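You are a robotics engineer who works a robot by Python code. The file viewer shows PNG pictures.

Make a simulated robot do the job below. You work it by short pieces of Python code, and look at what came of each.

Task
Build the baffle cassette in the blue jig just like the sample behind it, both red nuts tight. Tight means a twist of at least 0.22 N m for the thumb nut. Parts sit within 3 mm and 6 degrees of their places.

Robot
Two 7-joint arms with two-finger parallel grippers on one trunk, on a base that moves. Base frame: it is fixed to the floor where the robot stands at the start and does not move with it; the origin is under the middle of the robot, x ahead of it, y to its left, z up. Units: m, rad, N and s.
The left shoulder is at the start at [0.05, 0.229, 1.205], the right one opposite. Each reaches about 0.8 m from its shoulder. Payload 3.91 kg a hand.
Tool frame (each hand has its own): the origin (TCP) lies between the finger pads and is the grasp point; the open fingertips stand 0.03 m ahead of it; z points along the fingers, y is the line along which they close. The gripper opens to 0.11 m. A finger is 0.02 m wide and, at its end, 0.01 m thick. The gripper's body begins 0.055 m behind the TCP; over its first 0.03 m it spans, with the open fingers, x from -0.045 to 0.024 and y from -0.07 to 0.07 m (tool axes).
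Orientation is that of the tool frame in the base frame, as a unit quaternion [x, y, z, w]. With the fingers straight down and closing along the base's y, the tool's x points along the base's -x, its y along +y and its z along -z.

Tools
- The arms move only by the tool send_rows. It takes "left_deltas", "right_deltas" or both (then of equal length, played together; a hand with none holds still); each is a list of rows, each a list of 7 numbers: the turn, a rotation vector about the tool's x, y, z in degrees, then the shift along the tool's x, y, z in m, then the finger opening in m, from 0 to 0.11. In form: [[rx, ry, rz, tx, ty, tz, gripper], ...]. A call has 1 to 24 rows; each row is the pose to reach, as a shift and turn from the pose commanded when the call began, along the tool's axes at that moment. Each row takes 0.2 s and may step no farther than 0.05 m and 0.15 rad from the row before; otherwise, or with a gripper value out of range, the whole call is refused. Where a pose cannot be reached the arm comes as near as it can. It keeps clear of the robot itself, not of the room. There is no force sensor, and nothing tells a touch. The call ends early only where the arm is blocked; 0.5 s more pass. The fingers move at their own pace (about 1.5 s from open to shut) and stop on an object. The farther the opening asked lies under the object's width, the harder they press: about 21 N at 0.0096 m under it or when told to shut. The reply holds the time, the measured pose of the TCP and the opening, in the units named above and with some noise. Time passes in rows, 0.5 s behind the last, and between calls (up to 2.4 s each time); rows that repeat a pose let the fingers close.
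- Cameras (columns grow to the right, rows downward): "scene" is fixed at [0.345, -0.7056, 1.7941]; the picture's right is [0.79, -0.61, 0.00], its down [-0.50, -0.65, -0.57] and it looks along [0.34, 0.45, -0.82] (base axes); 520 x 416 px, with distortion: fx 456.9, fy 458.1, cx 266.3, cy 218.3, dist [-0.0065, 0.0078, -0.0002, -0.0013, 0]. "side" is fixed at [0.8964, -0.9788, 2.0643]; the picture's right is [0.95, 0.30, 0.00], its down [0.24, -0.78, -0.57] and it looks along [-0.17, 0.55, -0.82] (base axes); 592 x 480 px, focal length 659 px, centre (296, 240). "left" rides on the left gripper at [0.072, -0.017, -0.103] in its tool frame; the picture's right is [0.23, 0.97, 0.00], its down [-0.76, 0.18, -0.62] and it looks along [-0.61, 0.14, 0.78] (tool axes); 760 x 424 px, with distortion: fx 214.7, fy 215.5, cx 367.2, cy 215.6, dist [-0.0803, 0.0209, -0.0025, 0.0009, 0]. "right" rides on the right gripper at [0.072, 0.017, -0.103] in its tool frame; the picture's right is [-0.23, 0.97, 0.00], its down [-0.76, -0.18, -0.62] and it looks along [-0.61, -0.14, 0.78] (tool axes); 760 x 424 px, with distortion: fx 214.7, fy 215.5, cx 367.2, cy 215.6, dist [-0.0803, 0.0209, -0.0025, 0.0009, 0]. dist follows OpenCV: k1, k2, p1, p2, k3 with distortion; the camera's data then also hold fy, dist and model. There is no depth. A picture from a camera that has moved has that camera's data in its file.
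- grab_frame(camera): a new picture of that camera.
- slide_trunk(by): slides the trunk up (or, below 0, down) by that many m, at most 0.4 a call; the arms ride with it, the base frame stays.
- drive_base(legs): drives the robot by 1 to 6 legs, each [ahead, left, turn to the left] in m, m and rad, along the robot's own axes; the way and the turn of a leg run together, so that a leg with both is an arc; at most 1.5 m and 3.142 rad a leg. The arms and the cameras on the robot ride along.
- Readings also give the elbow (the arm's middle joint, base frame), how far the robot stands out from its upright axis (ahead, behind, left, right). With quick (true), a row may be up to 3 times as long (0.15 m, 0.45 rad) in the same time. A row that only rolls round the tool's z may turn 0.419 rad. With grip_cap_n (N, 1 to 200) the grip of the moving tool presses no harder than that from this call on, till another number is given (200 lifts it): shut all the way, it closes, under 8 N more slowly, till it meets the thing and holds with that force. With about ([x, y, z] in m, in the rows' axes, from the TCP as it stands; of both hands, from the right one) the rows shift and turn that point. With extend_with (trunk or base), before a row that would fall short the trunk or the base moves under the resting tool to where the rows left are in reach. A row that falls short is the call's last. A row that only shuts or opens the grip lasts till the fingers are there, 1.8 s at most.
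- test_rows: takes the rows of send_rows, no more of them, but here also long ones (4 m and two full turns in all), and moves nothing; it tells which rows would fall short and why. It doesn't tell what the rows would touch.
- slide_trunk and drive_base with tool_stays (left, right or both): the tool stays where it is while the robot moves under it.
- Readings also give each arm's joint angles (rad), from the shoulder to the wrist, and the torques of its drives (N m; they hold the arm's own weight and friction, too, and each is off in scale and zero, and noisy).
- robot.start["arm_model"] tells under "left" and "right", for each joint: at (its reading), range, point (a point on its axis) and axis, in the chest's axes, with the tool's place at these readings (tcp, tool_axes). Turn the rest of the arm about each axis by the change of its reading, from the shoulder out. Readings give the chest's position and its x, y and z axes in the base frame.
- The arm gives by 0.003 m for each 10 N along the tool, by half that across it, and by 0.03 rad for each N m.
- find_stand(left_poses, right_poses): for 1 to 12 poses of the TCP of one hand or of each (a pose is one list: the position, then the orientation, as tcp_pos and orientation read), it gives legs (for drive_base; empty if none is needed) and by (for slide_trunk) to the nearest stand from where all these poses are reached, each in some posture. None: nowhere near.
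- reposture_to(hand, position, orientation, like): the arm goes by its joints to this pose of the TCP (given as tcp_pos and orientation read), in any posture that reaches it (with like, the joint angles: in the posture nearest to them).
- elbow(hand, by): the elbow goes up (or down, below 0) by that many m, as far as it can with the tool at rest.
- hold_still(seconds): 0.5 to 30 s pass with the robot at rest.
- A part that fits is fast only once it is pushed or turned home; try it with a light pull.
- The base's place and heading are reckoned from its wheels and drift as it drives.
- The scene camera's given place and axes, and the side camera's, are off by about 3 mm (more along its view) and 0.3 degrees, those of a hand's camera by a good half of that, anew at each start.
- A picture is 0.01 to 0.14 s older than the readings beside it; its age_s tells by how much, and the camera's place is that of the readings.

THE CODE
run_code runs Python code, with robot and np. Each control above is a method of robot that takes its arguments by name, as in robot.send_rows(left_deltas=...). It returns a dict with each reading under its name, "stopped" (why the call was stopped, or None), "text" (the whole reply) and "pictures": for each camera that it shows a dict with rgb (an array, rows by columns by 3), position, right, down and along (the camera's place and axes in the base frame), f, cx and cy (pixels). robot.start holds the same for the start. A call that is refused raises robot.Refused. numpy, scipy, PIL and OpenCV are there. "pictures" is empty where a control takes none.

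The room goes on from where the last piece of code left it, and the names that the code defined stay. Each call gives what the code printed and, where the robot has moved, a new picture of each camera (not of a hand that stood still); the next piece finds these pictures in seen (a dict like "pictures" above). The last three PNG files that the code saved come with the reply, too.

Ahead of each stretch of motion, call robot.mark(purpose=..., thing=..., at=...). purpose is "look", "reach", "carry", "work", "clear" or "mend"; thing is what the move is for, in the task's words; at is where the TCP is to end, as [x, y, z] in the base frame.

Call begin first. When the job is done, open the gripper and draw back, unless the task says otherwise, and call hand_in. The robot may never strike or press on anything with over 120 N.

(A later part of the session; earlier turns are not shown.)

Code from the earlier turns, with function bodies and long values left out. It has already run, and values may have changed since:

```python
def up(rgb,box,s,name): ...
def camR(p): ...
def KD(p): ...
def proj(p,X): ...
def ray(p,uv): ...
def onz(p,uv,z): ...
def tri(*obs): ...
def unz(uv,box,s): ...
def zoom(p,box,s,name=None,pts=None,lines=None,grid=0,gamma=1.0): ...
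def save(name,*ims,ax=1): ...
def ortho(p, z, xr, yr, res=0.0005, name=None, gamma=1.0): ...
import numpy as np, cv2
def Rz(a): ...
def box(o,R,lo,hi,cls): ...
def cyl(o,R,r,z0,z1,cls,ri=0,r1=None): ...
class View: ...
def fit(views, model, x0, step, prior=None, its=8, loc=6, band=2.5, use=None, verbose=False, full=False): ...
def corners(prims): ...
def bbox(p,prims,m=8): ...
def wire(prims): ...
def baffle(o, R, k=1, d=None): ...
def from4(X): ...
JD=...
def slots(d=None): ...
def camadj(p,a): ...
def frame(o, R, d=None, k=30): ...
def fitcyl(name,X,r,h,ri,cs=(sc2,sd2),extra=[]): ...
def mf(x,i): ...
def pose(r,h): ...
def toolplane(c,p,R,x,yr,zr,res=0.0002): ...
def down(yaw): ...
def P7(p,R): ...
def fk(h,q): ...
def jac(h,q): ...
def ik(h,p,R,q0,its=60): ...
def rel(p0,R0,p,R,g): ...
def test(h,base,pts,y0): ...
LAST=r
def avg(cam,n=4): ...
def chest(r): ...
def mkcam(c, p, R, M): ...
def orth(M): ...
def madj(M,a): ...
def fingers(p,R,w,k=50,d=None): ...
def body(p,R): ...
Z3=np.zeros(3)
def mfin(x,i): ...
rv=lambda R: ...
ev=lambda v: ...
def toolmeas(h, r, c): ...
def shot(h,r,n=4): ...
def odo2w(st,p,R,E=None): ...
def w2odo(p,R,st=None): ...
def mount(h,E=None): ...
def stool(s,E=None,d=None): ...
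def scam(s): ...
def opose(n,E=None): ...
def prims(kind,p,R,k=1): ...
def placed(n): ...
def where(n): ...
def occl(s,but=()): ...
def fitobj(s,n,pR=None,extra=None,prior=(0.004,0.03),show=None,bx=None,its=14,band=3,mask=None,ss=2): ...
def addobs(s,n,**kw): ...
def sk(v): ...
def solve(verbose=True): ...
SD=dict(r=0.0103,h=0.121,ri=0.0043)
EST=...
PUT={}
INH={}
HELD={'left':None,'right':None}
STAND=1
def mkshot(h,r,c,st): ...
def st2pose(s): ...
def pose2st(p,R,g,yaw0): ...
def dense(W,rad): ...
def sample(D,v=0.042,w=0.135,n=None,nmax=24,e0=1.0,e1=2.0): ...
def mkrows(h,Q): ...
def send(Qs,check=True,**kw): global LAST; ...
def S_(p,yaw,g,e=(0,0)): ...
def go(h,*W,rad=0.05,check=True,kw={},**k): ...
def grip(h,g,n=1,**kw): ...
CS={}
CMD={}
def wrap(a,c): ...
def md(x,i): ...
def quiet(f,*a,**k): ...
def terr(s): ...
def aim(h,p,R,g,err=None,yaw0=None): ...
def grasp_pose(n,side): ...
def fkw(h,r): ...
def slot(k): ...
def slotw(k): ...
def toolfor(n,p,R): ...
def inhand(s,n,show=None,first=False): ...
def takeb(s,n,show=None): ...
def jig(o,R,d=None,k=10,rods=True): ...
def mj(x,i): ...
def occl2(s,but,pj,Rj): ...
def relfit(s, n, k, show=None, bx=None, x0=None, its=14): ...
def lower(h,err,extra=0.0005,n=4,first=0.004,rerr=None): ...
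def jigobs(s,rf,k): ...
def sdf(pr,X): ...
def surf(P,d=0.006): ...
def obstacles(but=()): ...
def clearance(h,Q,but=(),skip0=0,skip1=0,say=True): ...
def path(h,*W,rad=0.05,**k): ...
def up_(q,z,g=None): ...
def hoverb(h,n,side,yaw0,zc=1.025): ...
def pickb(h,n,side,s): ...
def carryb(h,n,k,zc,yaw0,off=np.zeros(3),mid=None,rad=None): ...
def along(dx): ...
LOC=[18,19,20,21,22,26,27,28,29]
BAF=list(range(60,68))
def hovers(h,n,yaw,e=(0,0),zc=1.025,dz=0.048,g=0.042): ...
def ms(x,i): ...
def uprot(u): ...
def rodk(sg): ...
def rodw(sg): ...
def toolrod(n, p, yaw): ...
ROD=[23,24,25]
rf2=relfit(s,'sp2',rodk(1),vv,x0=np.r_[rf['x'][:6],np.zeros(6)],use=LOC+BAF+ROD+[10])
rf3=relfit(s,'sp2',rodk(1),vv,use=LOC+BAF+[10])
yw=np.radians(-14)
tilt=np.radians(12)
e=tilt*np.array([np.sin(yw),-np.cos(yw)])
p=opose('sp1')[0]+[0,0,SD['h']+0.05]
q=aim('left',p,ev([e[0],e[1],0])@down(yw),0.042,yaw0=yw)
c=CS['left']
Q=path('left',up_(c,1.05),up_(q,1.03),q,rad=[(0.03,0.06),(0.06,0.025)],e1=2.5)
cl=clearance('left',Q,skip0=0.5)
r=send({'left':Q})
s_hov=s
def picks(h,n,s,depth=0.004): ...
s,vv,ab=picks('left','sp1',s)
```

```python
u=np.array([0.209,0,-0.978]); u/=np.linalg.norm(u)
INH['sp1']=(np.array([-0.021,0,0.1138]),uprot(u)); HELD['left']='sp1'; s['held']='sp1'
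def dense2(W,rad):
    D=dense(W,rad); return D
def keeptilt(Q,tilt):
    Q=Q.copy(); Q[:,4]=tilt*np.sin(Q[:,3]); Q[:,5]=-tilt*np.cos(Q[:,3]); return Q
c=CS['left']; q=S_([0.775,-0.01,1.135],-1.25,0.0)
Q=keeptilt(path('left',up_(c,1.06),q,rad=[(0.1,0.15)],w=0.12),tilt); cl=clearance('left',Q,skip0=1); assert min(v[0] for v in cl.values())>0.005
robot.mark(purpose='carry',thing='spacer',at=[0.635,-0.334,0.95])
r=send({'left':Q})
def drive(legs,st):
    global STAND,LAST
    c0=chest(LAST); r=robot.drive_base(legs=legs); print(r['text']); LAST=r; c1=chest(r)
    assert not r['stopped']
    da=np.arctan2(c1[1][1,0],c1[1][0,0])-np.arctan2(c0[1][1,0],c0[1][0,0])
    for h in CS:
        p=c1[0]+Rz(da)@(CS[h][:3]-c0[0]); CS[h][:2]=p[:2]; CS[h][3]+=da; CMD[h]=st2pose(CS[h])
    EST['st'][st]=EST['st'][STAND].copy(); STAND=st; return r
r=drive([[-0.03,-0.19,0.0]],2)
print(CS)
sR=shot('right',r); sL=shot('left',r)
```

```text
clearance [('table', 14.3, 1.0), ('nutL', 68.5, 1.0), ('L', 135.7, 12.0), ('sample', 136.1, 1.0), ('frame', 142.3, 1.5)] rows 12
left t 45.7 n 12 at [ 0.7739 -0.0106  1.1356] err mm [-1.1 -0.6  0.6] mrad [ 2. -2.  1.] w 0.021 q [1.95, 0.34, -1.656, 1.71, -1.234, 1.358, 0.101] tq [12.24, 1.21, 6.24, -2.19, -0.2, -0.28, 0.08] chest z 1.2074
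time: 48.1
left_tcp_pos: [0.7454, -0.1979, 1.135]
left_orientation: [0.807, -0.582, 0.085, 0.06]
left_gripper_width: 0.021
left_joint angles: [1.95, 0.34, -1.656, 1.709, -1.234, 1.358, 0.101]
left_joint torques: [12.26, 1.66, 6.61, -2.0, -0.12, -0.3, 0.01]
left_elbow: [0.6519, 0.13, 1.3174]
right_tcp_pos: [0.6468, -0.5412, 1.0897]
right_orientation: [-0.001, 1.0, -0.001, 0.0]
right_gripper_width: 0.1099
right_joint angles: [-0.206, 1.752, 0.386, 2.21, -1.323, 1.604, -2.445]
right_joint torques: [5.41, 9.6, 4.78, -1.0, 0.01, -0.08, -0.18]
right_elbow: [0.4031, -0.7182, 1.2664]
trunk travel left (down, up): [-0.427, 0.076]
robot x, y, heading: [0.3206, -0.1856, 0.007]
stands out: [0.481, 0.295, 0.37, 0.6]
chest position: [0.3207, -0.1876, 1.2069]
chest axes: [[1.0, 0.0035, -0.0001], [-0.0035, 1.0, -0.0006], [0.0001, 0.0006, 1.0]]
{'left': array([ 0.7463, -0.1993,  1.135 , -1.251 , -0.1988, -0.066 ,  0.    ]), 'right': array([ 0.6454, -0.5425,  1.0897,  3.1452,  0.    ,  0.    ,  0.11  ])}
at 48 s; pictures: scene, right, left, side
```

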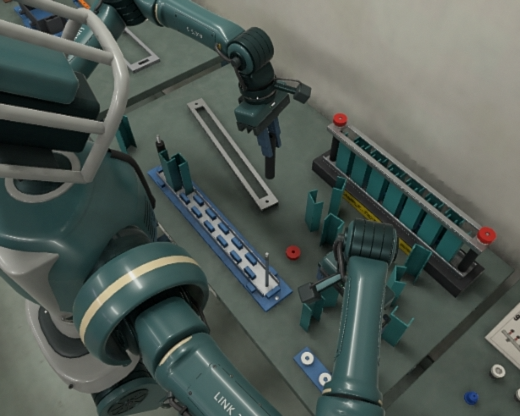

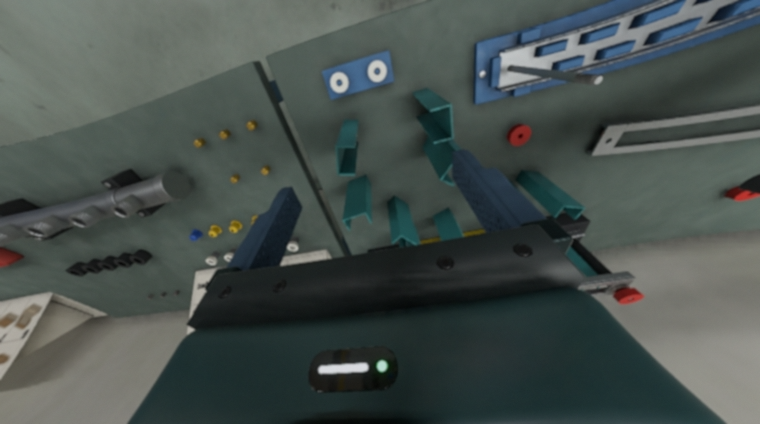

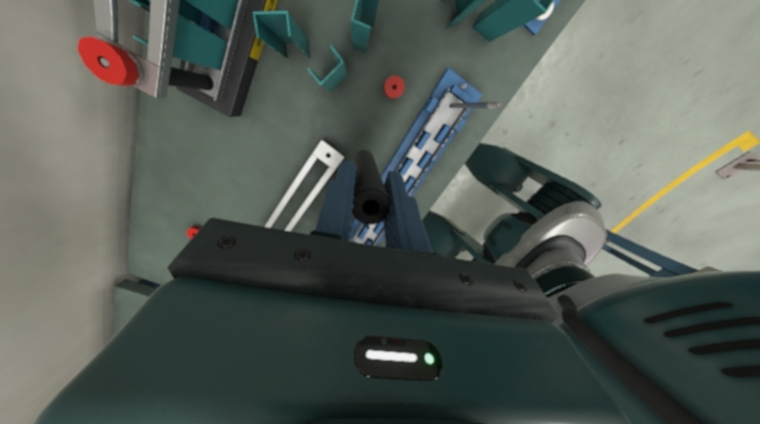

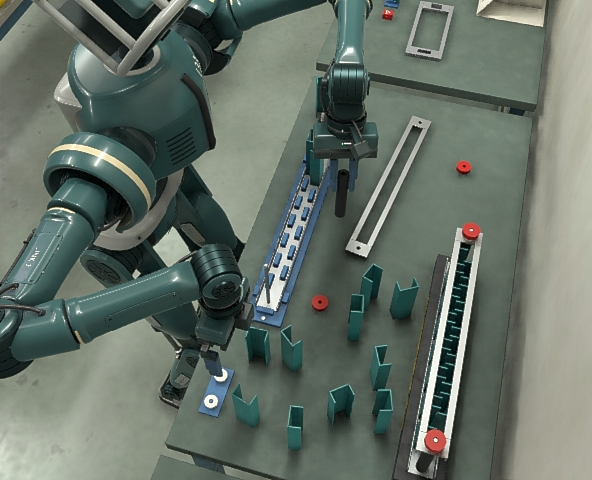

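```python
vv=[]
for n in('H','J','I','nutR','w1','w2'): addobs(sR,n,show=vv)
solve(False)
for n in('A','B','nutR'): addobs(sL,n,show=vv)
solve(False)
rfR=relfit(sR,None,-6,vv,use=LOC+ROD+[10]); jigobs(sR,rfR,-6)
rfL=relfit(sL,None,-6,vv,use=LOC+ROD+[10],bx=(385,60,510,200)); jigobs(sL,rfL,-6)
for n in('H','J','I','F','G'): addobs(sR,n)
solve()
print(terr(sR),terr(sL))
save('a.png',vv[-1].show(3)); save('b.png',*np.split(vv[-2].show(4),3,1),ax=0)
p,R=grasp_pose('I',1); q=aim('right',p+[0,0,0.10],R,0.11,yaw0=1.6); print(q)
cp,cR=chest(LAST); pq,Rq=st2pose(q)
q0=np.array(LAST['right_joint angles'])
for like in([1.5,0.8,-1.6,1.8,-1.6,1.4,-0.7],[1.0,1.1,-1.0,1.8,-1.6,1.4,-0.7]):
    q1,e,pts=ik('right',cR.T@(pq-cp),cR.T@Rq,like); print(np.round(q1,2),e,pts[3]+cp)
    for t in np.linspace(0,1,9):
        pp,RR,pts,_=fk('right',q0+(q1-q0)*t); print(np.round(cp+cR@pp,3),np.round(RR[:,2],2),np.round(cp+cR@pts[3],2))
```

```text
H d(mm) [ 2.   0.8 -0.9] rot [ 0.004 -0.002  0.017] rms 3.1 1293
  J d(mm) [ 3.7 -0.5 -3.7] rot [-0.001 -0.004  0.021] rms 2.1 1113
  I d(mm) [ 3.3  0.3 -2.1] rot [0.005 0.    0.   ] rms 2.1 1194
  nutR d(mm) [-0.8 -3.   5.5] rot [ 0.006 -0.001 -0.001] rms 2.3 615
  w1 d(mm) [ 2.3  0.3 -4. ] rot [-0.006  0.013  0.   ] rms 2.7 546
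  w2 d(mm) [1.9 0.3 1.4] rot [0.015 0.05  0.009] rms 3.2 532
  A d(mm) [-0.9 -0.9  4.2] rot [-0.012 -0.021 -0.003] rms 3.0 980
  B d(mm) [-2.3 -1.5  1.9] rot [-0.003  0.001 -0.016] rms 4.3 1855
  nutR d(mm) [-1.  -0.4  2. ] rot [ 0.011  0.007 -0.001] rms 3.6 533
  jig seen off by [0.  0.2 0. ] mm [ 0.   0.  -0.6] mrad; sd [0.02 0.03 0.  ] rms [3.29]
  jig seen off by [-0.4  0.   0. ] mm [0.  0.  0.4] mrad; sd [0.04 0.06 0.  ] rms [4.11]
  H d(mm) [ 0.  -0.   0.3] rot [ 0.002 -0.003  0.003] rms 3.1 1305
  J d(mm) [ 1.2 -0.7 -2.8] rot [-0.002 -0.004  0.007] rms 2.1 1132
  I d(mm) [ 1.1 -0.4 -1.8] rot [ 0.003 -0.     0.002] rms 2.1 1191
  F d(mm) [1.1 0.1 0.8] rot [-0.005  0.015  0.021] rms 2.5 726
  G d(mm) [ 1.8  1.5 -3.7] rot [ 0.006  0.005 -0.005] rms 2.1 652
mounts [1.5006 0.2095 0.3038 4.5282 2.8124 0.0587] [ 0.4939 -0.1731 -0.1816  3.5562  5.4068  1.8962]
jig [ 0.6303 -0.117   0.0222] {'table': 0.8154, 'jig': 0.8307, 'frame': 0.8314, 'nut': 0.8335, 'washer': 0.8344} stands {1: array([0., 0., 0.]), 0: array([ 1.5,  1.2, -0.5]), 2: array([-0.8,  0. , -1.3])}
chi [2.4, 1.1, 1.8, 0.8, 1.2, 0.5, 0.7, 0.6, 0.7, 0.5, 3.0, 0.5, 0.2, 0.3, 0.5, 0.6, 0.4, 0.8] last d [ 0.349   0.1551 -0.103   0.4088 -0.0717  0.4717]
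(array([0.0011, 0.0009, 0.0004]), array([-0.0009, -0.0005,  0.0001])) (array([-0.0007,  0.0024,  0.0007]), array([ 0.    , -0.0019,  0.0001]))
[ 0.768  -0.5942  1.0424  1.7415  0.      0.      0.11  ]
[ 1.72  1.25 -1.68  1.69 -1.52  1.6  -1.3 ] 4.947016174593337e-16 [ 0.4863 -0.7045  1.2225]
[ 0.645 -0.542  1.09 ] [ 0.  0. -1.] [ 0.4  -0.72  1.27]
[ 0.653 -0.564  1.082] [ 0.01  0.05 -1.  ] [ 0.39 -0.72  1.25]
[ 0.662 -0.579  1.07 ] [ 0.02  0.1  -0.99] [ 0.39 -0.73  1.23]
[ 0.674 -0.586  1.056] [ 0.02  0.15 -0.99] [ 0.39 -0.73  1.21]
[ 0.69  -0.586  1.043] [ 0.02  0.18 -0.98] [ 0.41 -0.72  1.19]
[ 0.709 -0.583  1.034] [ 0.01  0.18 -0.98] [ 0.43 -0.72  1.19]
[ 0.729 -0.58   1.029] [ 0.    0.16 -0.99] [ 0.45 -0.72  1.19]
[ 0.749 -0.583  1.032] [-0.    0.09 -1.  ] [ 0.47 -0.71  1.2 ]
[ 0.768 -0.594  1.042] [ 0.  0. -1.] [ 0.49 -0.7   1.22]
[ 1.66  1.25 -1.6   1.69 -1.54  1.62 -1.3 ] 2.4843913927321713e-16 [ 0.4866 -0.7047  1.2164]
[ 0.645 -0.542  1.09 ] [ 0.  0. -1.] [ 0.4  -0.72  1.27]
[ 0.653 -0.565  1.083] [ 0.01  0.05 -1.  ] [ 0.39 -0.72  1.25]
[ 0.662 -0.58   1.071] [ 0.02  0.1  -1.  ] [ 0.39 -0.73  1.23]
[ 0.674 -0.588  1.058] [ 0.03  0.14 -0.99] [ 0.39 -0.73  1.21]
[ 0.69  -0.589  1.045] [ 0.02  0.17 -0.99] [ 0.41 -0.72  1.19]
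[ 0.708 -0.586  1.036] [ 0.01  0.17 -0.99] [ 0.43 -0.72  1.19]
[ 0.728 -0.584  1.031] [ 0.    0.15 -0.99] [ 0.45 -0.72  1.19]
[ 0.748 -0.585  1.033] [-0.    0.09 -1.  ] [ 0.47 -0.71  1.2 ]
[ 0.768 -0.594  1.042] [ 0.  0. -1.] [ 0.49 -0.7   1.22]
at 48 s; pictures: a.png, b.png
```

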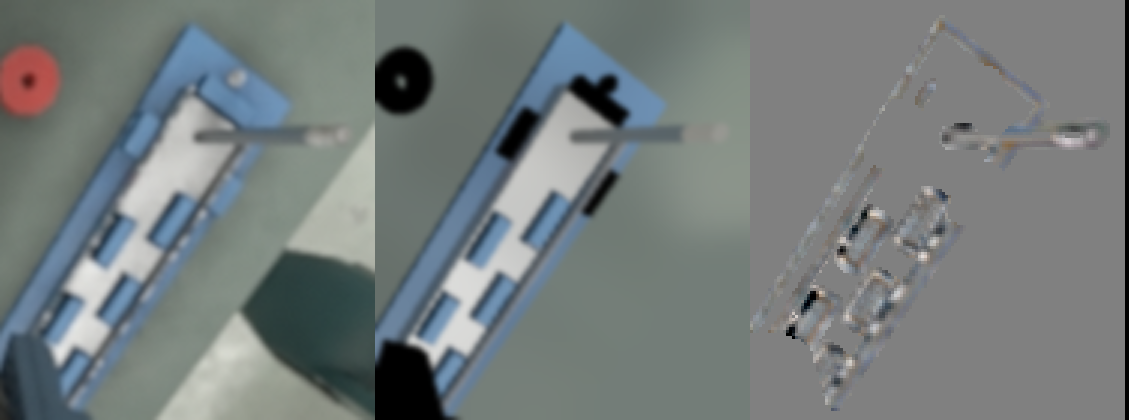

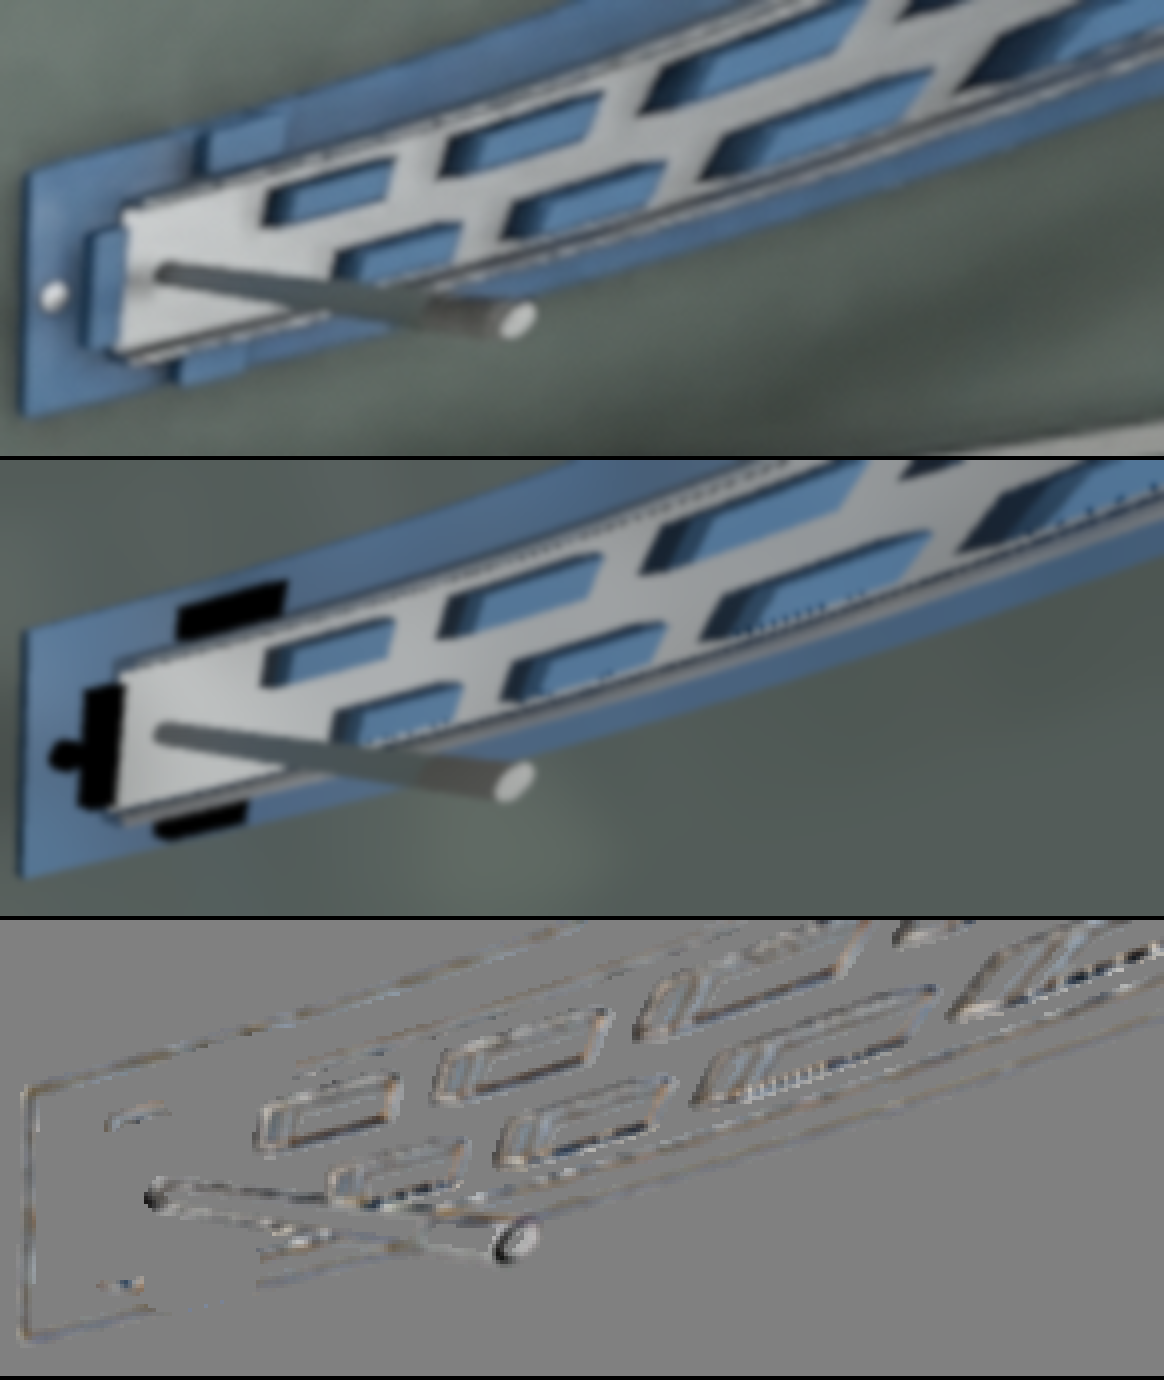

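```python
q[2]=1.05; pq,Rq=st2pose(q)
robot.mark(purpose='reach',thing='baffle',at=[float(q[0]),float(q[1]),0.942])
r=robot.reposture_to(hand='right',position=[float(v) for v in pq],orientation=P7(pq,Rq)[3:],like=[1.68,1.25,-1.64,1.69,-1.53,1.6,-1.3]); print(r['text']); LAST=r
assert not r['stopped']
CS['right']=q.copy(); CMD['right']=st2pose(q)
sR=shot('right',r); print(terr(sR))
eL=terr(sL)
q=aim('left',*toolrod('sp1',rodw(-1)+[0,0,JD['rh']+0.009],-1.55),0.0,(eL[0],Z3)); print(q)
c=CS['left']; Q=path('left',up_(q,1.135),q,rad=[(0.05,0.02)],e1=3); cl=clearance('left',Q)
assert min(v[0] for v in cl.values())>0.005
robot.mark(purpose='carry',thing='spacer',at=[float(v) for v in q[:3]-[0,0,0.156]])
r=send({'left':Q}); s=shot('left',r); vv=[]
rf=relfit(s,'sp1',rodk(-1),vv,use=LOC+BAF+ROD+[10]); 
save('a.png',vv[0].show(3)); zoom(s['c'],(325,90,415,230),8,'b.png',gamma=0.8)
```

```text
time: 52.3
left_tcp_pos: [0.7459, -0.1984, 1.1351]
left_orientation: [0.807, -0.582, 0.085, 0.06]
left_gripper_width: 0.021
left_joint angles: [1.953, 0.34, -1.663, 1.71, -1.232, 1.353, 0.101]
left_joint torques: [12.44, 1.54, 6.36, -2.2, -0.13, -0.19, 0.02]
left_elbow: [0.6448, 0.1266, 1.3161]
right_tcp_pos: [0.7673, -0.5946, 1.0497]
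right_orientation: [0.646, 0.764, 0.001, 0.0]
right_gripper_width: 0.1099
right_joint angles: [1.703, 1.25, -1.634, 1.686, -1.522, 1.627, -1.299]
right_joint torques: [9.97, -1.95, 6.45, -0.02, 0.04, 0.02, -0.17]
right_elbow: [0.4852, -0.7052, 1.2216]
trunk travel left (down, up): [-0.427, 0.076]
robot x, y, heading: [0.3205, -0.186, 0.007]
stands out: [0.517, 0.295, 0.369, 0.576]
chest position: [0.3212, -0.1892, 1.2077]
chest axes: [[1.0, 0.0034, -0.0001], [-0.0034, 1.0, 0.0001], [0.0001, -0.0001, 1.0]]
(array([ 0.0003, -0.0017, -0.    ]), array([ 0.0012, -0.0026, -0.0019]))
[ 0.6368 -0.3335  1.1012 -1.5487 -0.2105 -0.0046  0.    ]
  clearance [('rods', 9.2, 7.0), ('H', 113.9, 7.0), ('A', 117.0, 0.0), ('G', 117.0, 7.0), ('C', 140.7, 2.25)] rows 7
left t 54.1 n 7 at [ 0.6344 -0.3339  1.1004] err mm [-2.4 -0.4 -0.8] mrad [-2. -0.  4.] w 0.021 q [1.92, -0.054, -1.62, 1.695, -1.271, 1.255, 0.183] tq [10.96, 2.92, 6.21, -1.88, -0.21, -0.25, 0.11] chest z 1.2077
  jig seen off by [-0.6 -0.2  0. ] mm [ 0.   0.  -4.1] mrad; sd [0.08 0.11 0.  ] rms [3.05]
  in hand [-21.8   0.1 113.7] shift [-0.6 -0.1 -0.  -1.4 -2.3  0.5] | part minus place: mm [ -0.1  -1.1 154.7] mrad [   -2.     -0.6 -1565.8]
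at 54 s; pictures: scene, right, left, side, a.png, b.png
```

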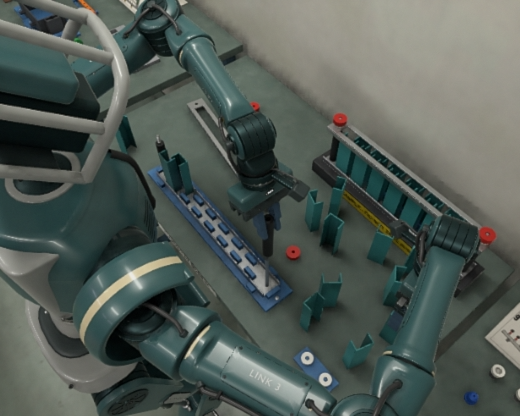

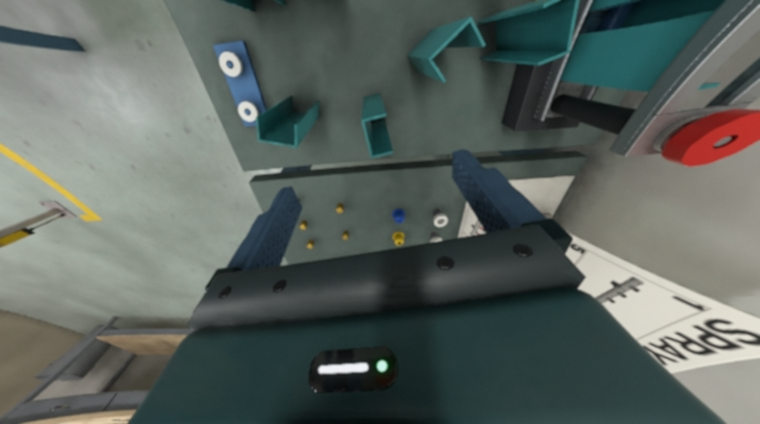

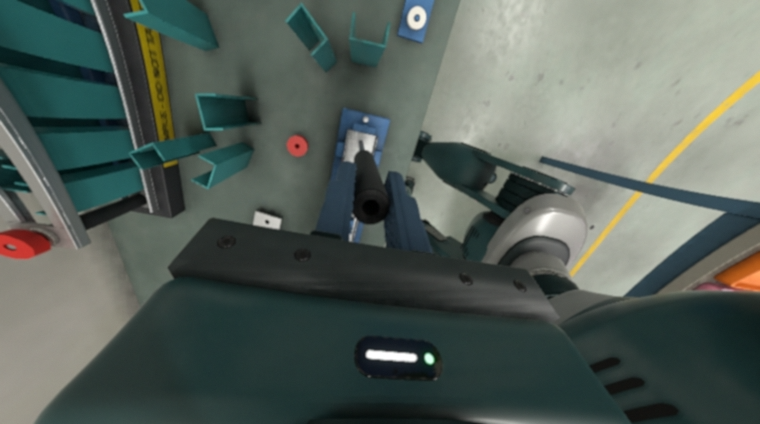

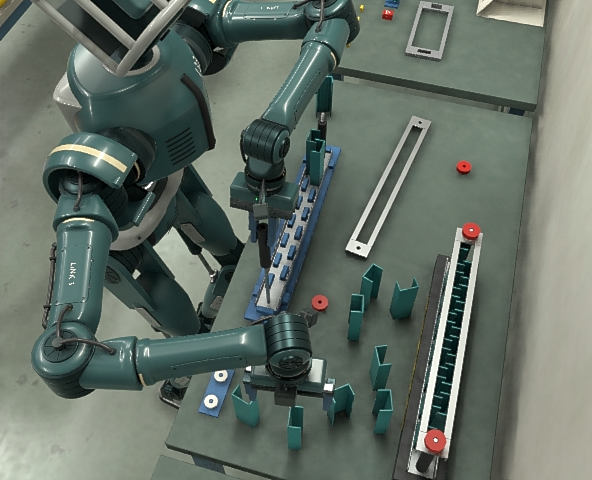

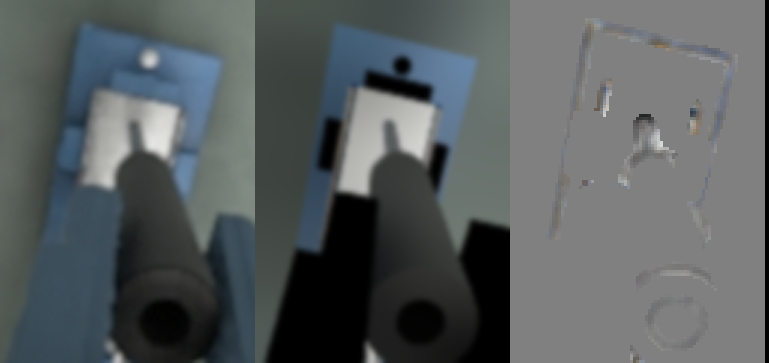

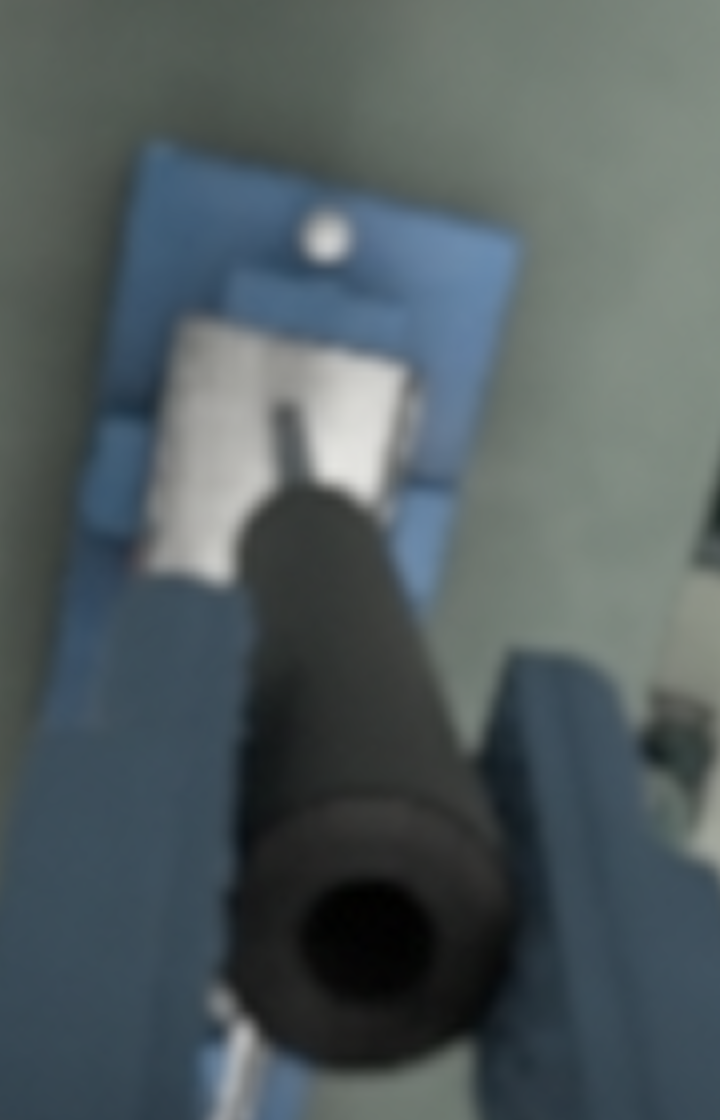

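```python
INH['sp1']=rf['inh']; vv=[]
rf=relfit(s,'sp1',rodk(-1),vv,use=LOC+BAF+ROD+[10],x0=np.r_[rf['x'][:6],np.zeros(6)]); INH['sp1']=rf['inh']; jigobs(s,rf,rodk(-1))
assert np.linalg.norm(rf['err'][:2])<0.002
r=lower('left',np.r_[rf['err'][:2],0.019],extra=0,n=5,first=0.002)
s=shot('left',r); rf2=relfit(s,'sp1',rodk(-1),vv,x0=np.r_[rf['x'][:6],np.zeros(6)],use=LOC+BAF+ROD+[10])
save('a.png',vv[0].show(4),vv[1].show(4),ax=0)
```

```text
jig seen off by [-0.6 -0.2  0. ] mm [ 0.   0.  -4.9] mrad; sd [0.08 0.1  0.  ] rms [3.03]
  in hand [-21.9   0.1 113.8] shift [-0.1 -0.   0.1 -0.6 -0.2 -1.7] | part minus place: mm [ -0.2  -1.1 154.6] mrad [   -2.6     0.3 -1563.5]
left t 55.6 n 5 at [ 0.6366 -0.3327  1.0827] err mm [-0.5 -0.2  0.5] mrad [-1.  1.  3.] w 0.021 q [1.892, -0.056, -1.653, 1.712, -1.304, 1.223, 0.194] tq [10.77, 3.52, 6.29, -1.76, -0.3, -0.36, 0.08] chest z 1.2077
  jig seen off by [-1.   0.2  0. ] mm [ 0.   0.  -3.5] mrad; sd [0.07 0.1  0.  ] rms [3.04]
  in hand [-21.8   0.1 113.9] shift [ 0.  -0.1  0.1 -0.4  0.1 -1.5] | part minus place: mm [  0.5   0.1 136.4] mrad [   -2.8     3.7 -1564.4]
at 56 s; pictures: scene, left, side, a.png
```

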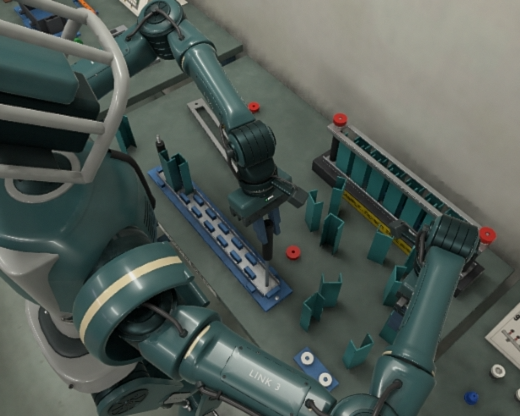

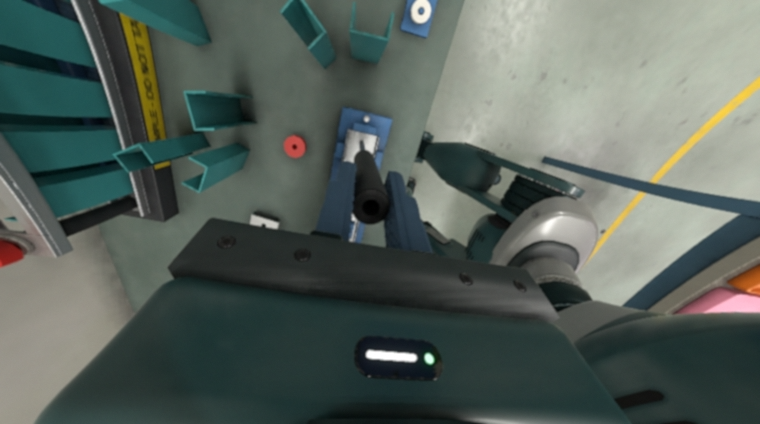

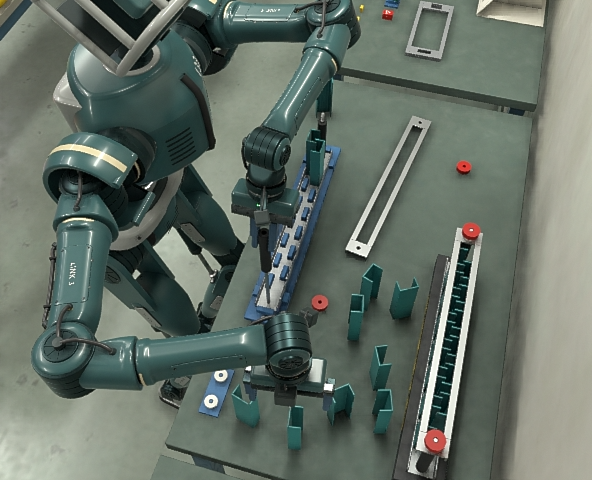

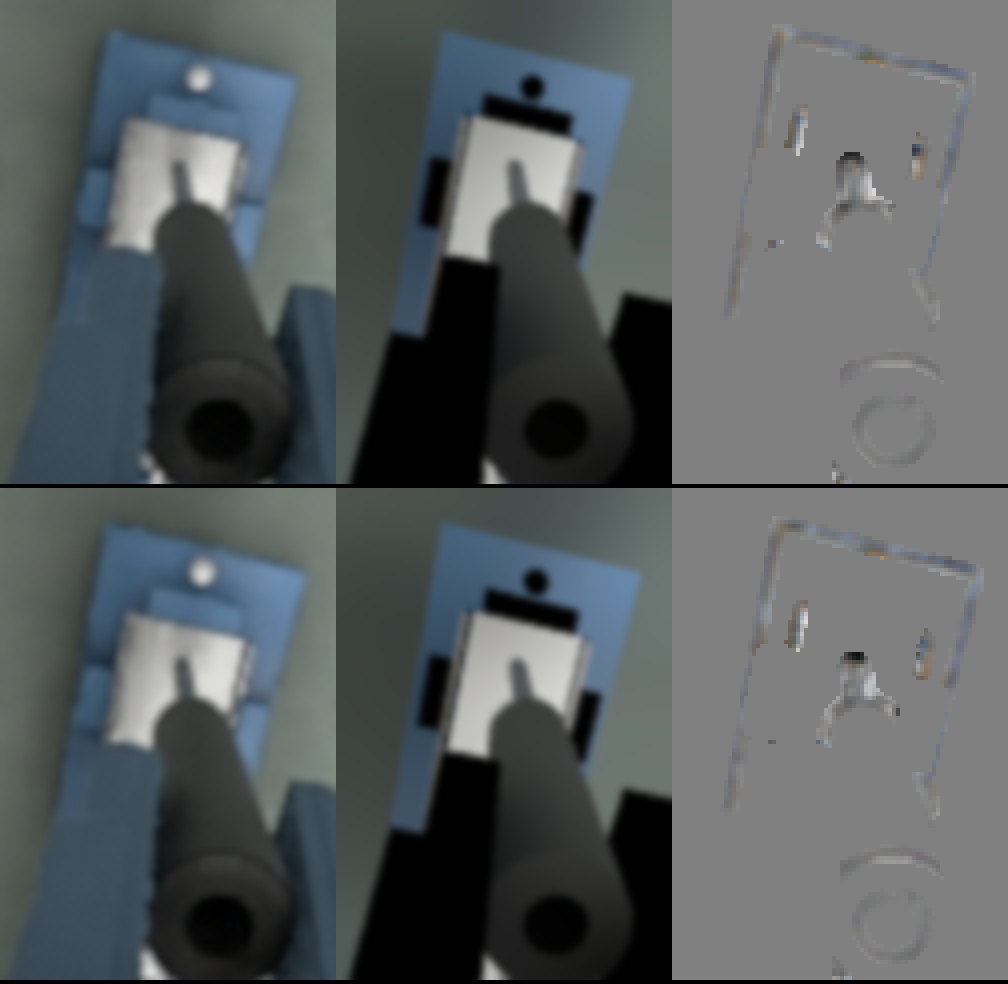

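```python
c=CS['left']; q=up_(c,c[2]-rf2['err'][2]+0.0003); q[0]-=0.0004
r=go('left',q,v=0.022,e1=2.5)
s=shot('left',r); vv=[]; rf3=relfit(s,'sp1',rodk(-1),vv,use=LOC+BAF+[10])
save('a.png',vv[0].show(3))
assert abs(rf3['err'][2])<0.003 and abs(rf3['x'][8])<0.001
robot.mark(purpose='clear',thing='spacer',at=[0.635,-0.334,1.04])
r=grip('left',0.034); PUT['sp1']=rodk(-1); HELD['left']=None
for n in('I','J','F','E','w1','w2'): addobs(sR,n)
solve()
p,R=grasp_pose('K',-1); q=aim('left',p+[0,0,0.042],R,0.02,yaw0=-2.7); c=CS['left']
m=(c+q)/2; m[:3]=[0.70,0.02,1.04]; m[3]=-1.9
Q=path('left',up_(c,1.05),m,up_(q,1.035),q,rad=[(0.03,0.06),0.3,(0.06,0.025)],e1=2.5); cl=clearance('left',Q,skip0=0.5)
assert min(v[0] for v in cl.values())>0.004 and len(Q)<=24
robot.mark(purpose='reach',thing='baffle',at=[float(v) for v in Q[-1][:3]-[0,0,0.042]])
r=send({'left':Q}); s=shot('left',r); vv=[]
addobs(s,'K',show=vv); solve(); print(EST['o']['K'],terr(s))
save('b.png',vv[0].show(4))
```

```text
left t 57.4 n 8 at [ 0.6359 -0.3321  0.9466] err mm [-0.8  0.4  0.5] mrad [-2. -0.  4.] w 0.0209 q [1.693, -0.119, -1.911, 1.703, -1.55, 0.998, 0.265] tq [11.47, 1.28, 5.96, -0.78, -0.13, -0.16, 0.03] chest z 1.2077
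  jig seen off by [-0.5  1.   0. ] mm [ 0.   0.  -2.5] mrad; sd [0.04 0.05 0.  ] rms [3.43]
  in hand [-22.3  -0.3 114. ] shift [ 0.  -0.2  0.3  1.6 -4.1  4.4] | part minus place: mm [0.8 0.2 0.3] mrad [    3.4     1.6 -1570.4]
left t 57.9 n 1 at [ 0.636  -0.3321  0.9466] err mm [-0.7  0.4  0.5] mrad [-2. -0.  4.] w 0.0338 q [1.693, -0.117, -1.911, 1.703, -1.55, 0.997, 0.265] tq [11.25, 1.41, 6.18, -0.58, -0.13, -0.15, 0.05] chest z 1.2077
  I d(mm) [-3.1  2.2  2.4] rot [ 0.027  0.003 -0.001] rms 2.2 1425
  J d(mm) [-3.9 -1.5 -3.2] rot [-0.001 -0.003  0.028] rms 3.2 1851
  F d(mm) [-1.8  0.2  1.2] rot [ 0.003 -0.026 -0.009] rms 2.6 2101
  E d(mm) [-3.5 -1.8  2. ] rot [-0.    -0.005 -0.003] rms 4.0 2956
  w1 d(mm) [-3.6 -0.4 -0.5] rot [-0.014  0.012 -0.001] rms 4.7 661
  w2 d(mm) [-3.4 -0.2  0.4] rot [-0.024  0.001  0.008] rms 4.9 498
mounts [1.346  0.3164 0.1136 4.3378 2.6629 0.5335] [ 0.8303  0.4471 -0.0075  3.0717  5.5434  3.1454]
jig [ 0.63   -0.1167  0.0216] {'table': 0.8156, 'jig': 0.8309, 'frame': 0.8315, 'nut': 0.8338, 'washer': 0.8351} stands {1: array([0., 0., 0.]), 0: array([ 1.2,  1.4, -0.5]), 2: array([-0.7,  0. , -0.3])}
chi [2.4, 1.1, 1.8, 0.8, 1.2, 0.5, 0.7, 0.6, 0.7, 0.4, 3.0, 0.6, 0.3, 0.3, 0.5, 0.6, 0.6, 0.8, 1.3, 0.7] last d [-0.0189  0.1286  0.0528  0.1378  0.0199  0.7569]
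  clearance [('sp1', 5.2, 0.5), ('rods', 11.7, 2.5), ('K', 19.5, 20.0), ('sp2', 55.6, 13.75), ('L', 57.2, 12.0)] rows 20
left t 62.6 n 20 at [0.5808 0.2646 0.9867] err mm [-2.1 -1.4  2.1] mrad [-2. -0.  2.] w 0.0205 q [1.92, 1.918, -1.96, 2.215, -1.702, 1.593, -2.436] tq [1.85, -2.68, 5.35, 1.05, -0.17, -0.06, -0.01] chest z 1.2092
  K d(mm) [ 0.8 -1.  -0.5] rot [-0.     0.001 -0.006] rms 2.1 1581
mounts [1.4203 0.3932 0.1348 4.382  2.7008 0.454 ] [0.7733 0.3961 0.0355 3.1376 5.5015 3.2145]
jig [ 0.63   -0.1167  0.0217] {'table': 0.8157, 'jig': 0.8309, 'frame': 0.8315, 'nut': 0.8338, 'washer': 0.8352} stands {1: array([0., 0., 0.]), 0: array([ 1.3,  1.2, -0.5]), 2: array([-0.9,  0.3,  0.1])}
chi [2.4, 1.1, 1.8, 0.8, 1.1, 0.5, 0.6, 0.6, 0.7, 0.4, 3.0, 0.6, 0.3, 0.3, 0.5, 0.6, 0.6, 0.8, 1.3, 0.6, 0.5] last d [-0.1796  0.4821  0.0783  0.205   0.0665  0.0934]
[ 0.5824  0.2658 -1.1843] (array([-0.0018, -0.0005,  0.002 ]), array([ 0.0011, -0.0011,  0.0005]))
at 63 s; pictures: scene, left, side, a.png, b.png
```

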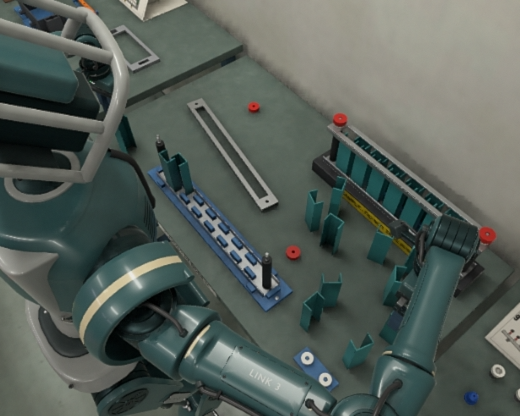

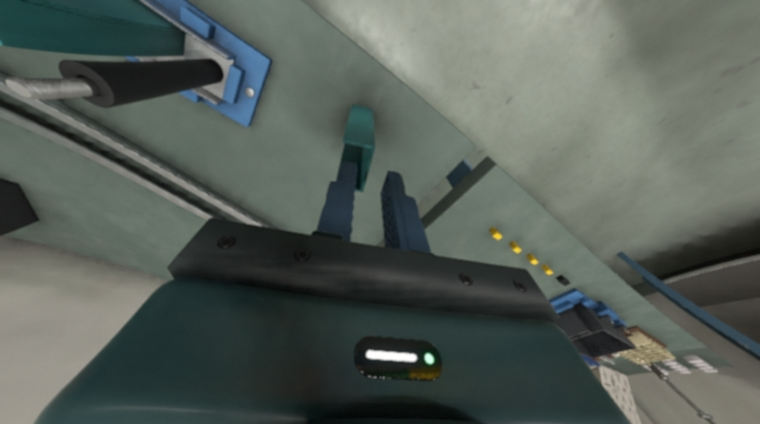

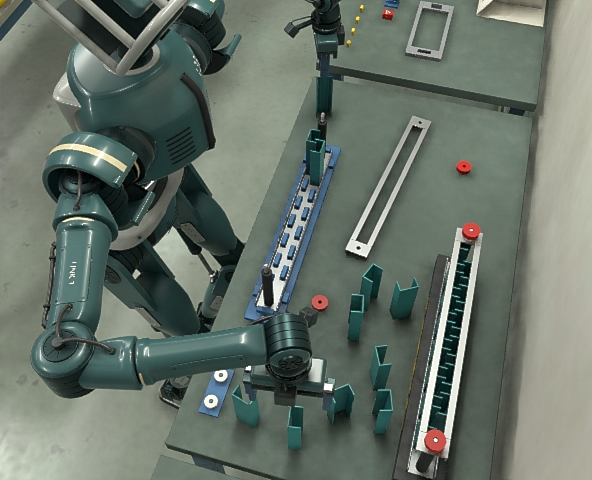

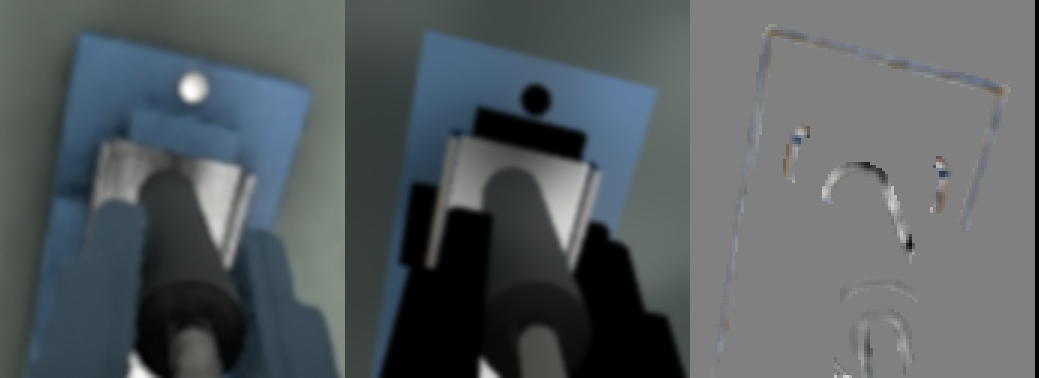

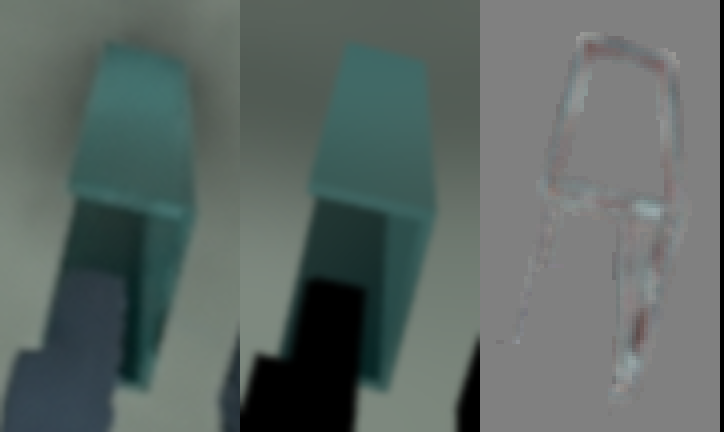

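```python
s_rod=s; zoom(s['c'],(0,45,130,125),10,'b.png',gamma=0.9)
s,vv=pickb('left','K',-1,s)
def mid(c,q):
    a=(c+q)/2; a[:3]=[0.70,0.17,1.10]; a[3]=-2.1
    b=q.copy(); b[:2]+=0.10*np.array([1,0.022]); b[2]=1.10
    return [a,b]
Q=carryb('left','K',4,1.10,-1.55,mid=mid,rad=[(0.12,0.07),0.08,(0.08,0.05),(0.025,0.02)]); cl=clearance('left',Q,skip0=1)
assert min(v[0] for v in cl.values())>0.0045 and len(Q)<=24
robot.mark(purpose='carry',thing='baffle',at=[float(v) for v in Q[-1][:3]-[0,0,0.021]])
r=send({'left':Q}); s=shot('left',r); vv=[]; rf=relfit(s,'K',4,vv,use=LOC+BAF); jigobs(s,rf,4)
save('a.png',vv[0].show(3))
```

```text
left t 63.8 n 4 at [0.5818 0.2655 0.9422] err mm [-3.3 -0.5  1.5] mrad [0. 0. 4.] w 0.0205 q [1.883, 1.894, -2.094, 2.176, -1.782, 1.442, -2.429] tq [1.81, -2.55, 5.38, 1.3, -0.11, -0.05, 0.03] chest z 1.2089
left t 64.6 n 1 at [0.5817 0.2655 0.942 ] err mm [-3.4 -0.5  1.3] mrad [-2. -0.  4.] w 0.002 q [1.883, 1.894, -2.094, 2.176, -1.782, 1.442, -2.429] tq [2.44, -2.64, 5.53, 1.31, -0.08, 0.03, 0.06] chest z 1.2089
  in hand K [  0.6   0.  126. ] up [ 0.0002 -0.0017 -1.    ] n [-0.008 -1.     0.002] rms 1.9 moved [-1.3 -0.3 -0.3]
  clearance [('L', 6.9, 15.5), ('jig', 8.0, 19.0), ('table', 11.5, 1.0), ('M', 16.3, 15.25), ('sp2', 55.4, 9.5)] rows 19
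left t 68.7 n 19 at [ 0.6058 -0.0055  0.9778] err mm [-2.2 -1.2 -0.1] mrad [ 0. -1.  0.] w 0.002 q [1.789, 0.948, -1.972, 2.454, -1.665, 1.333, -0.066] tq [8.22, 0.1, 4.48, 0.77, -0.15, -0.04, 0.05] chest z 1.2064
  jig seen off by [-1.   1.4  0. ] mm [ 0.   0.  -4.4] mrad; sd [0.04 0.03 0.  ] rms [3.37]
  in hand [  0.5   0.1 125.9] shift [-0.3  0.  -0.1 -0.9  1.1 -0.1] | part minus place: mm [-2.  -0.2 21.9] mrad [0.6 1.5 3.9]
at 69 s; pictures: scene, left, side, b.png, a.png
```

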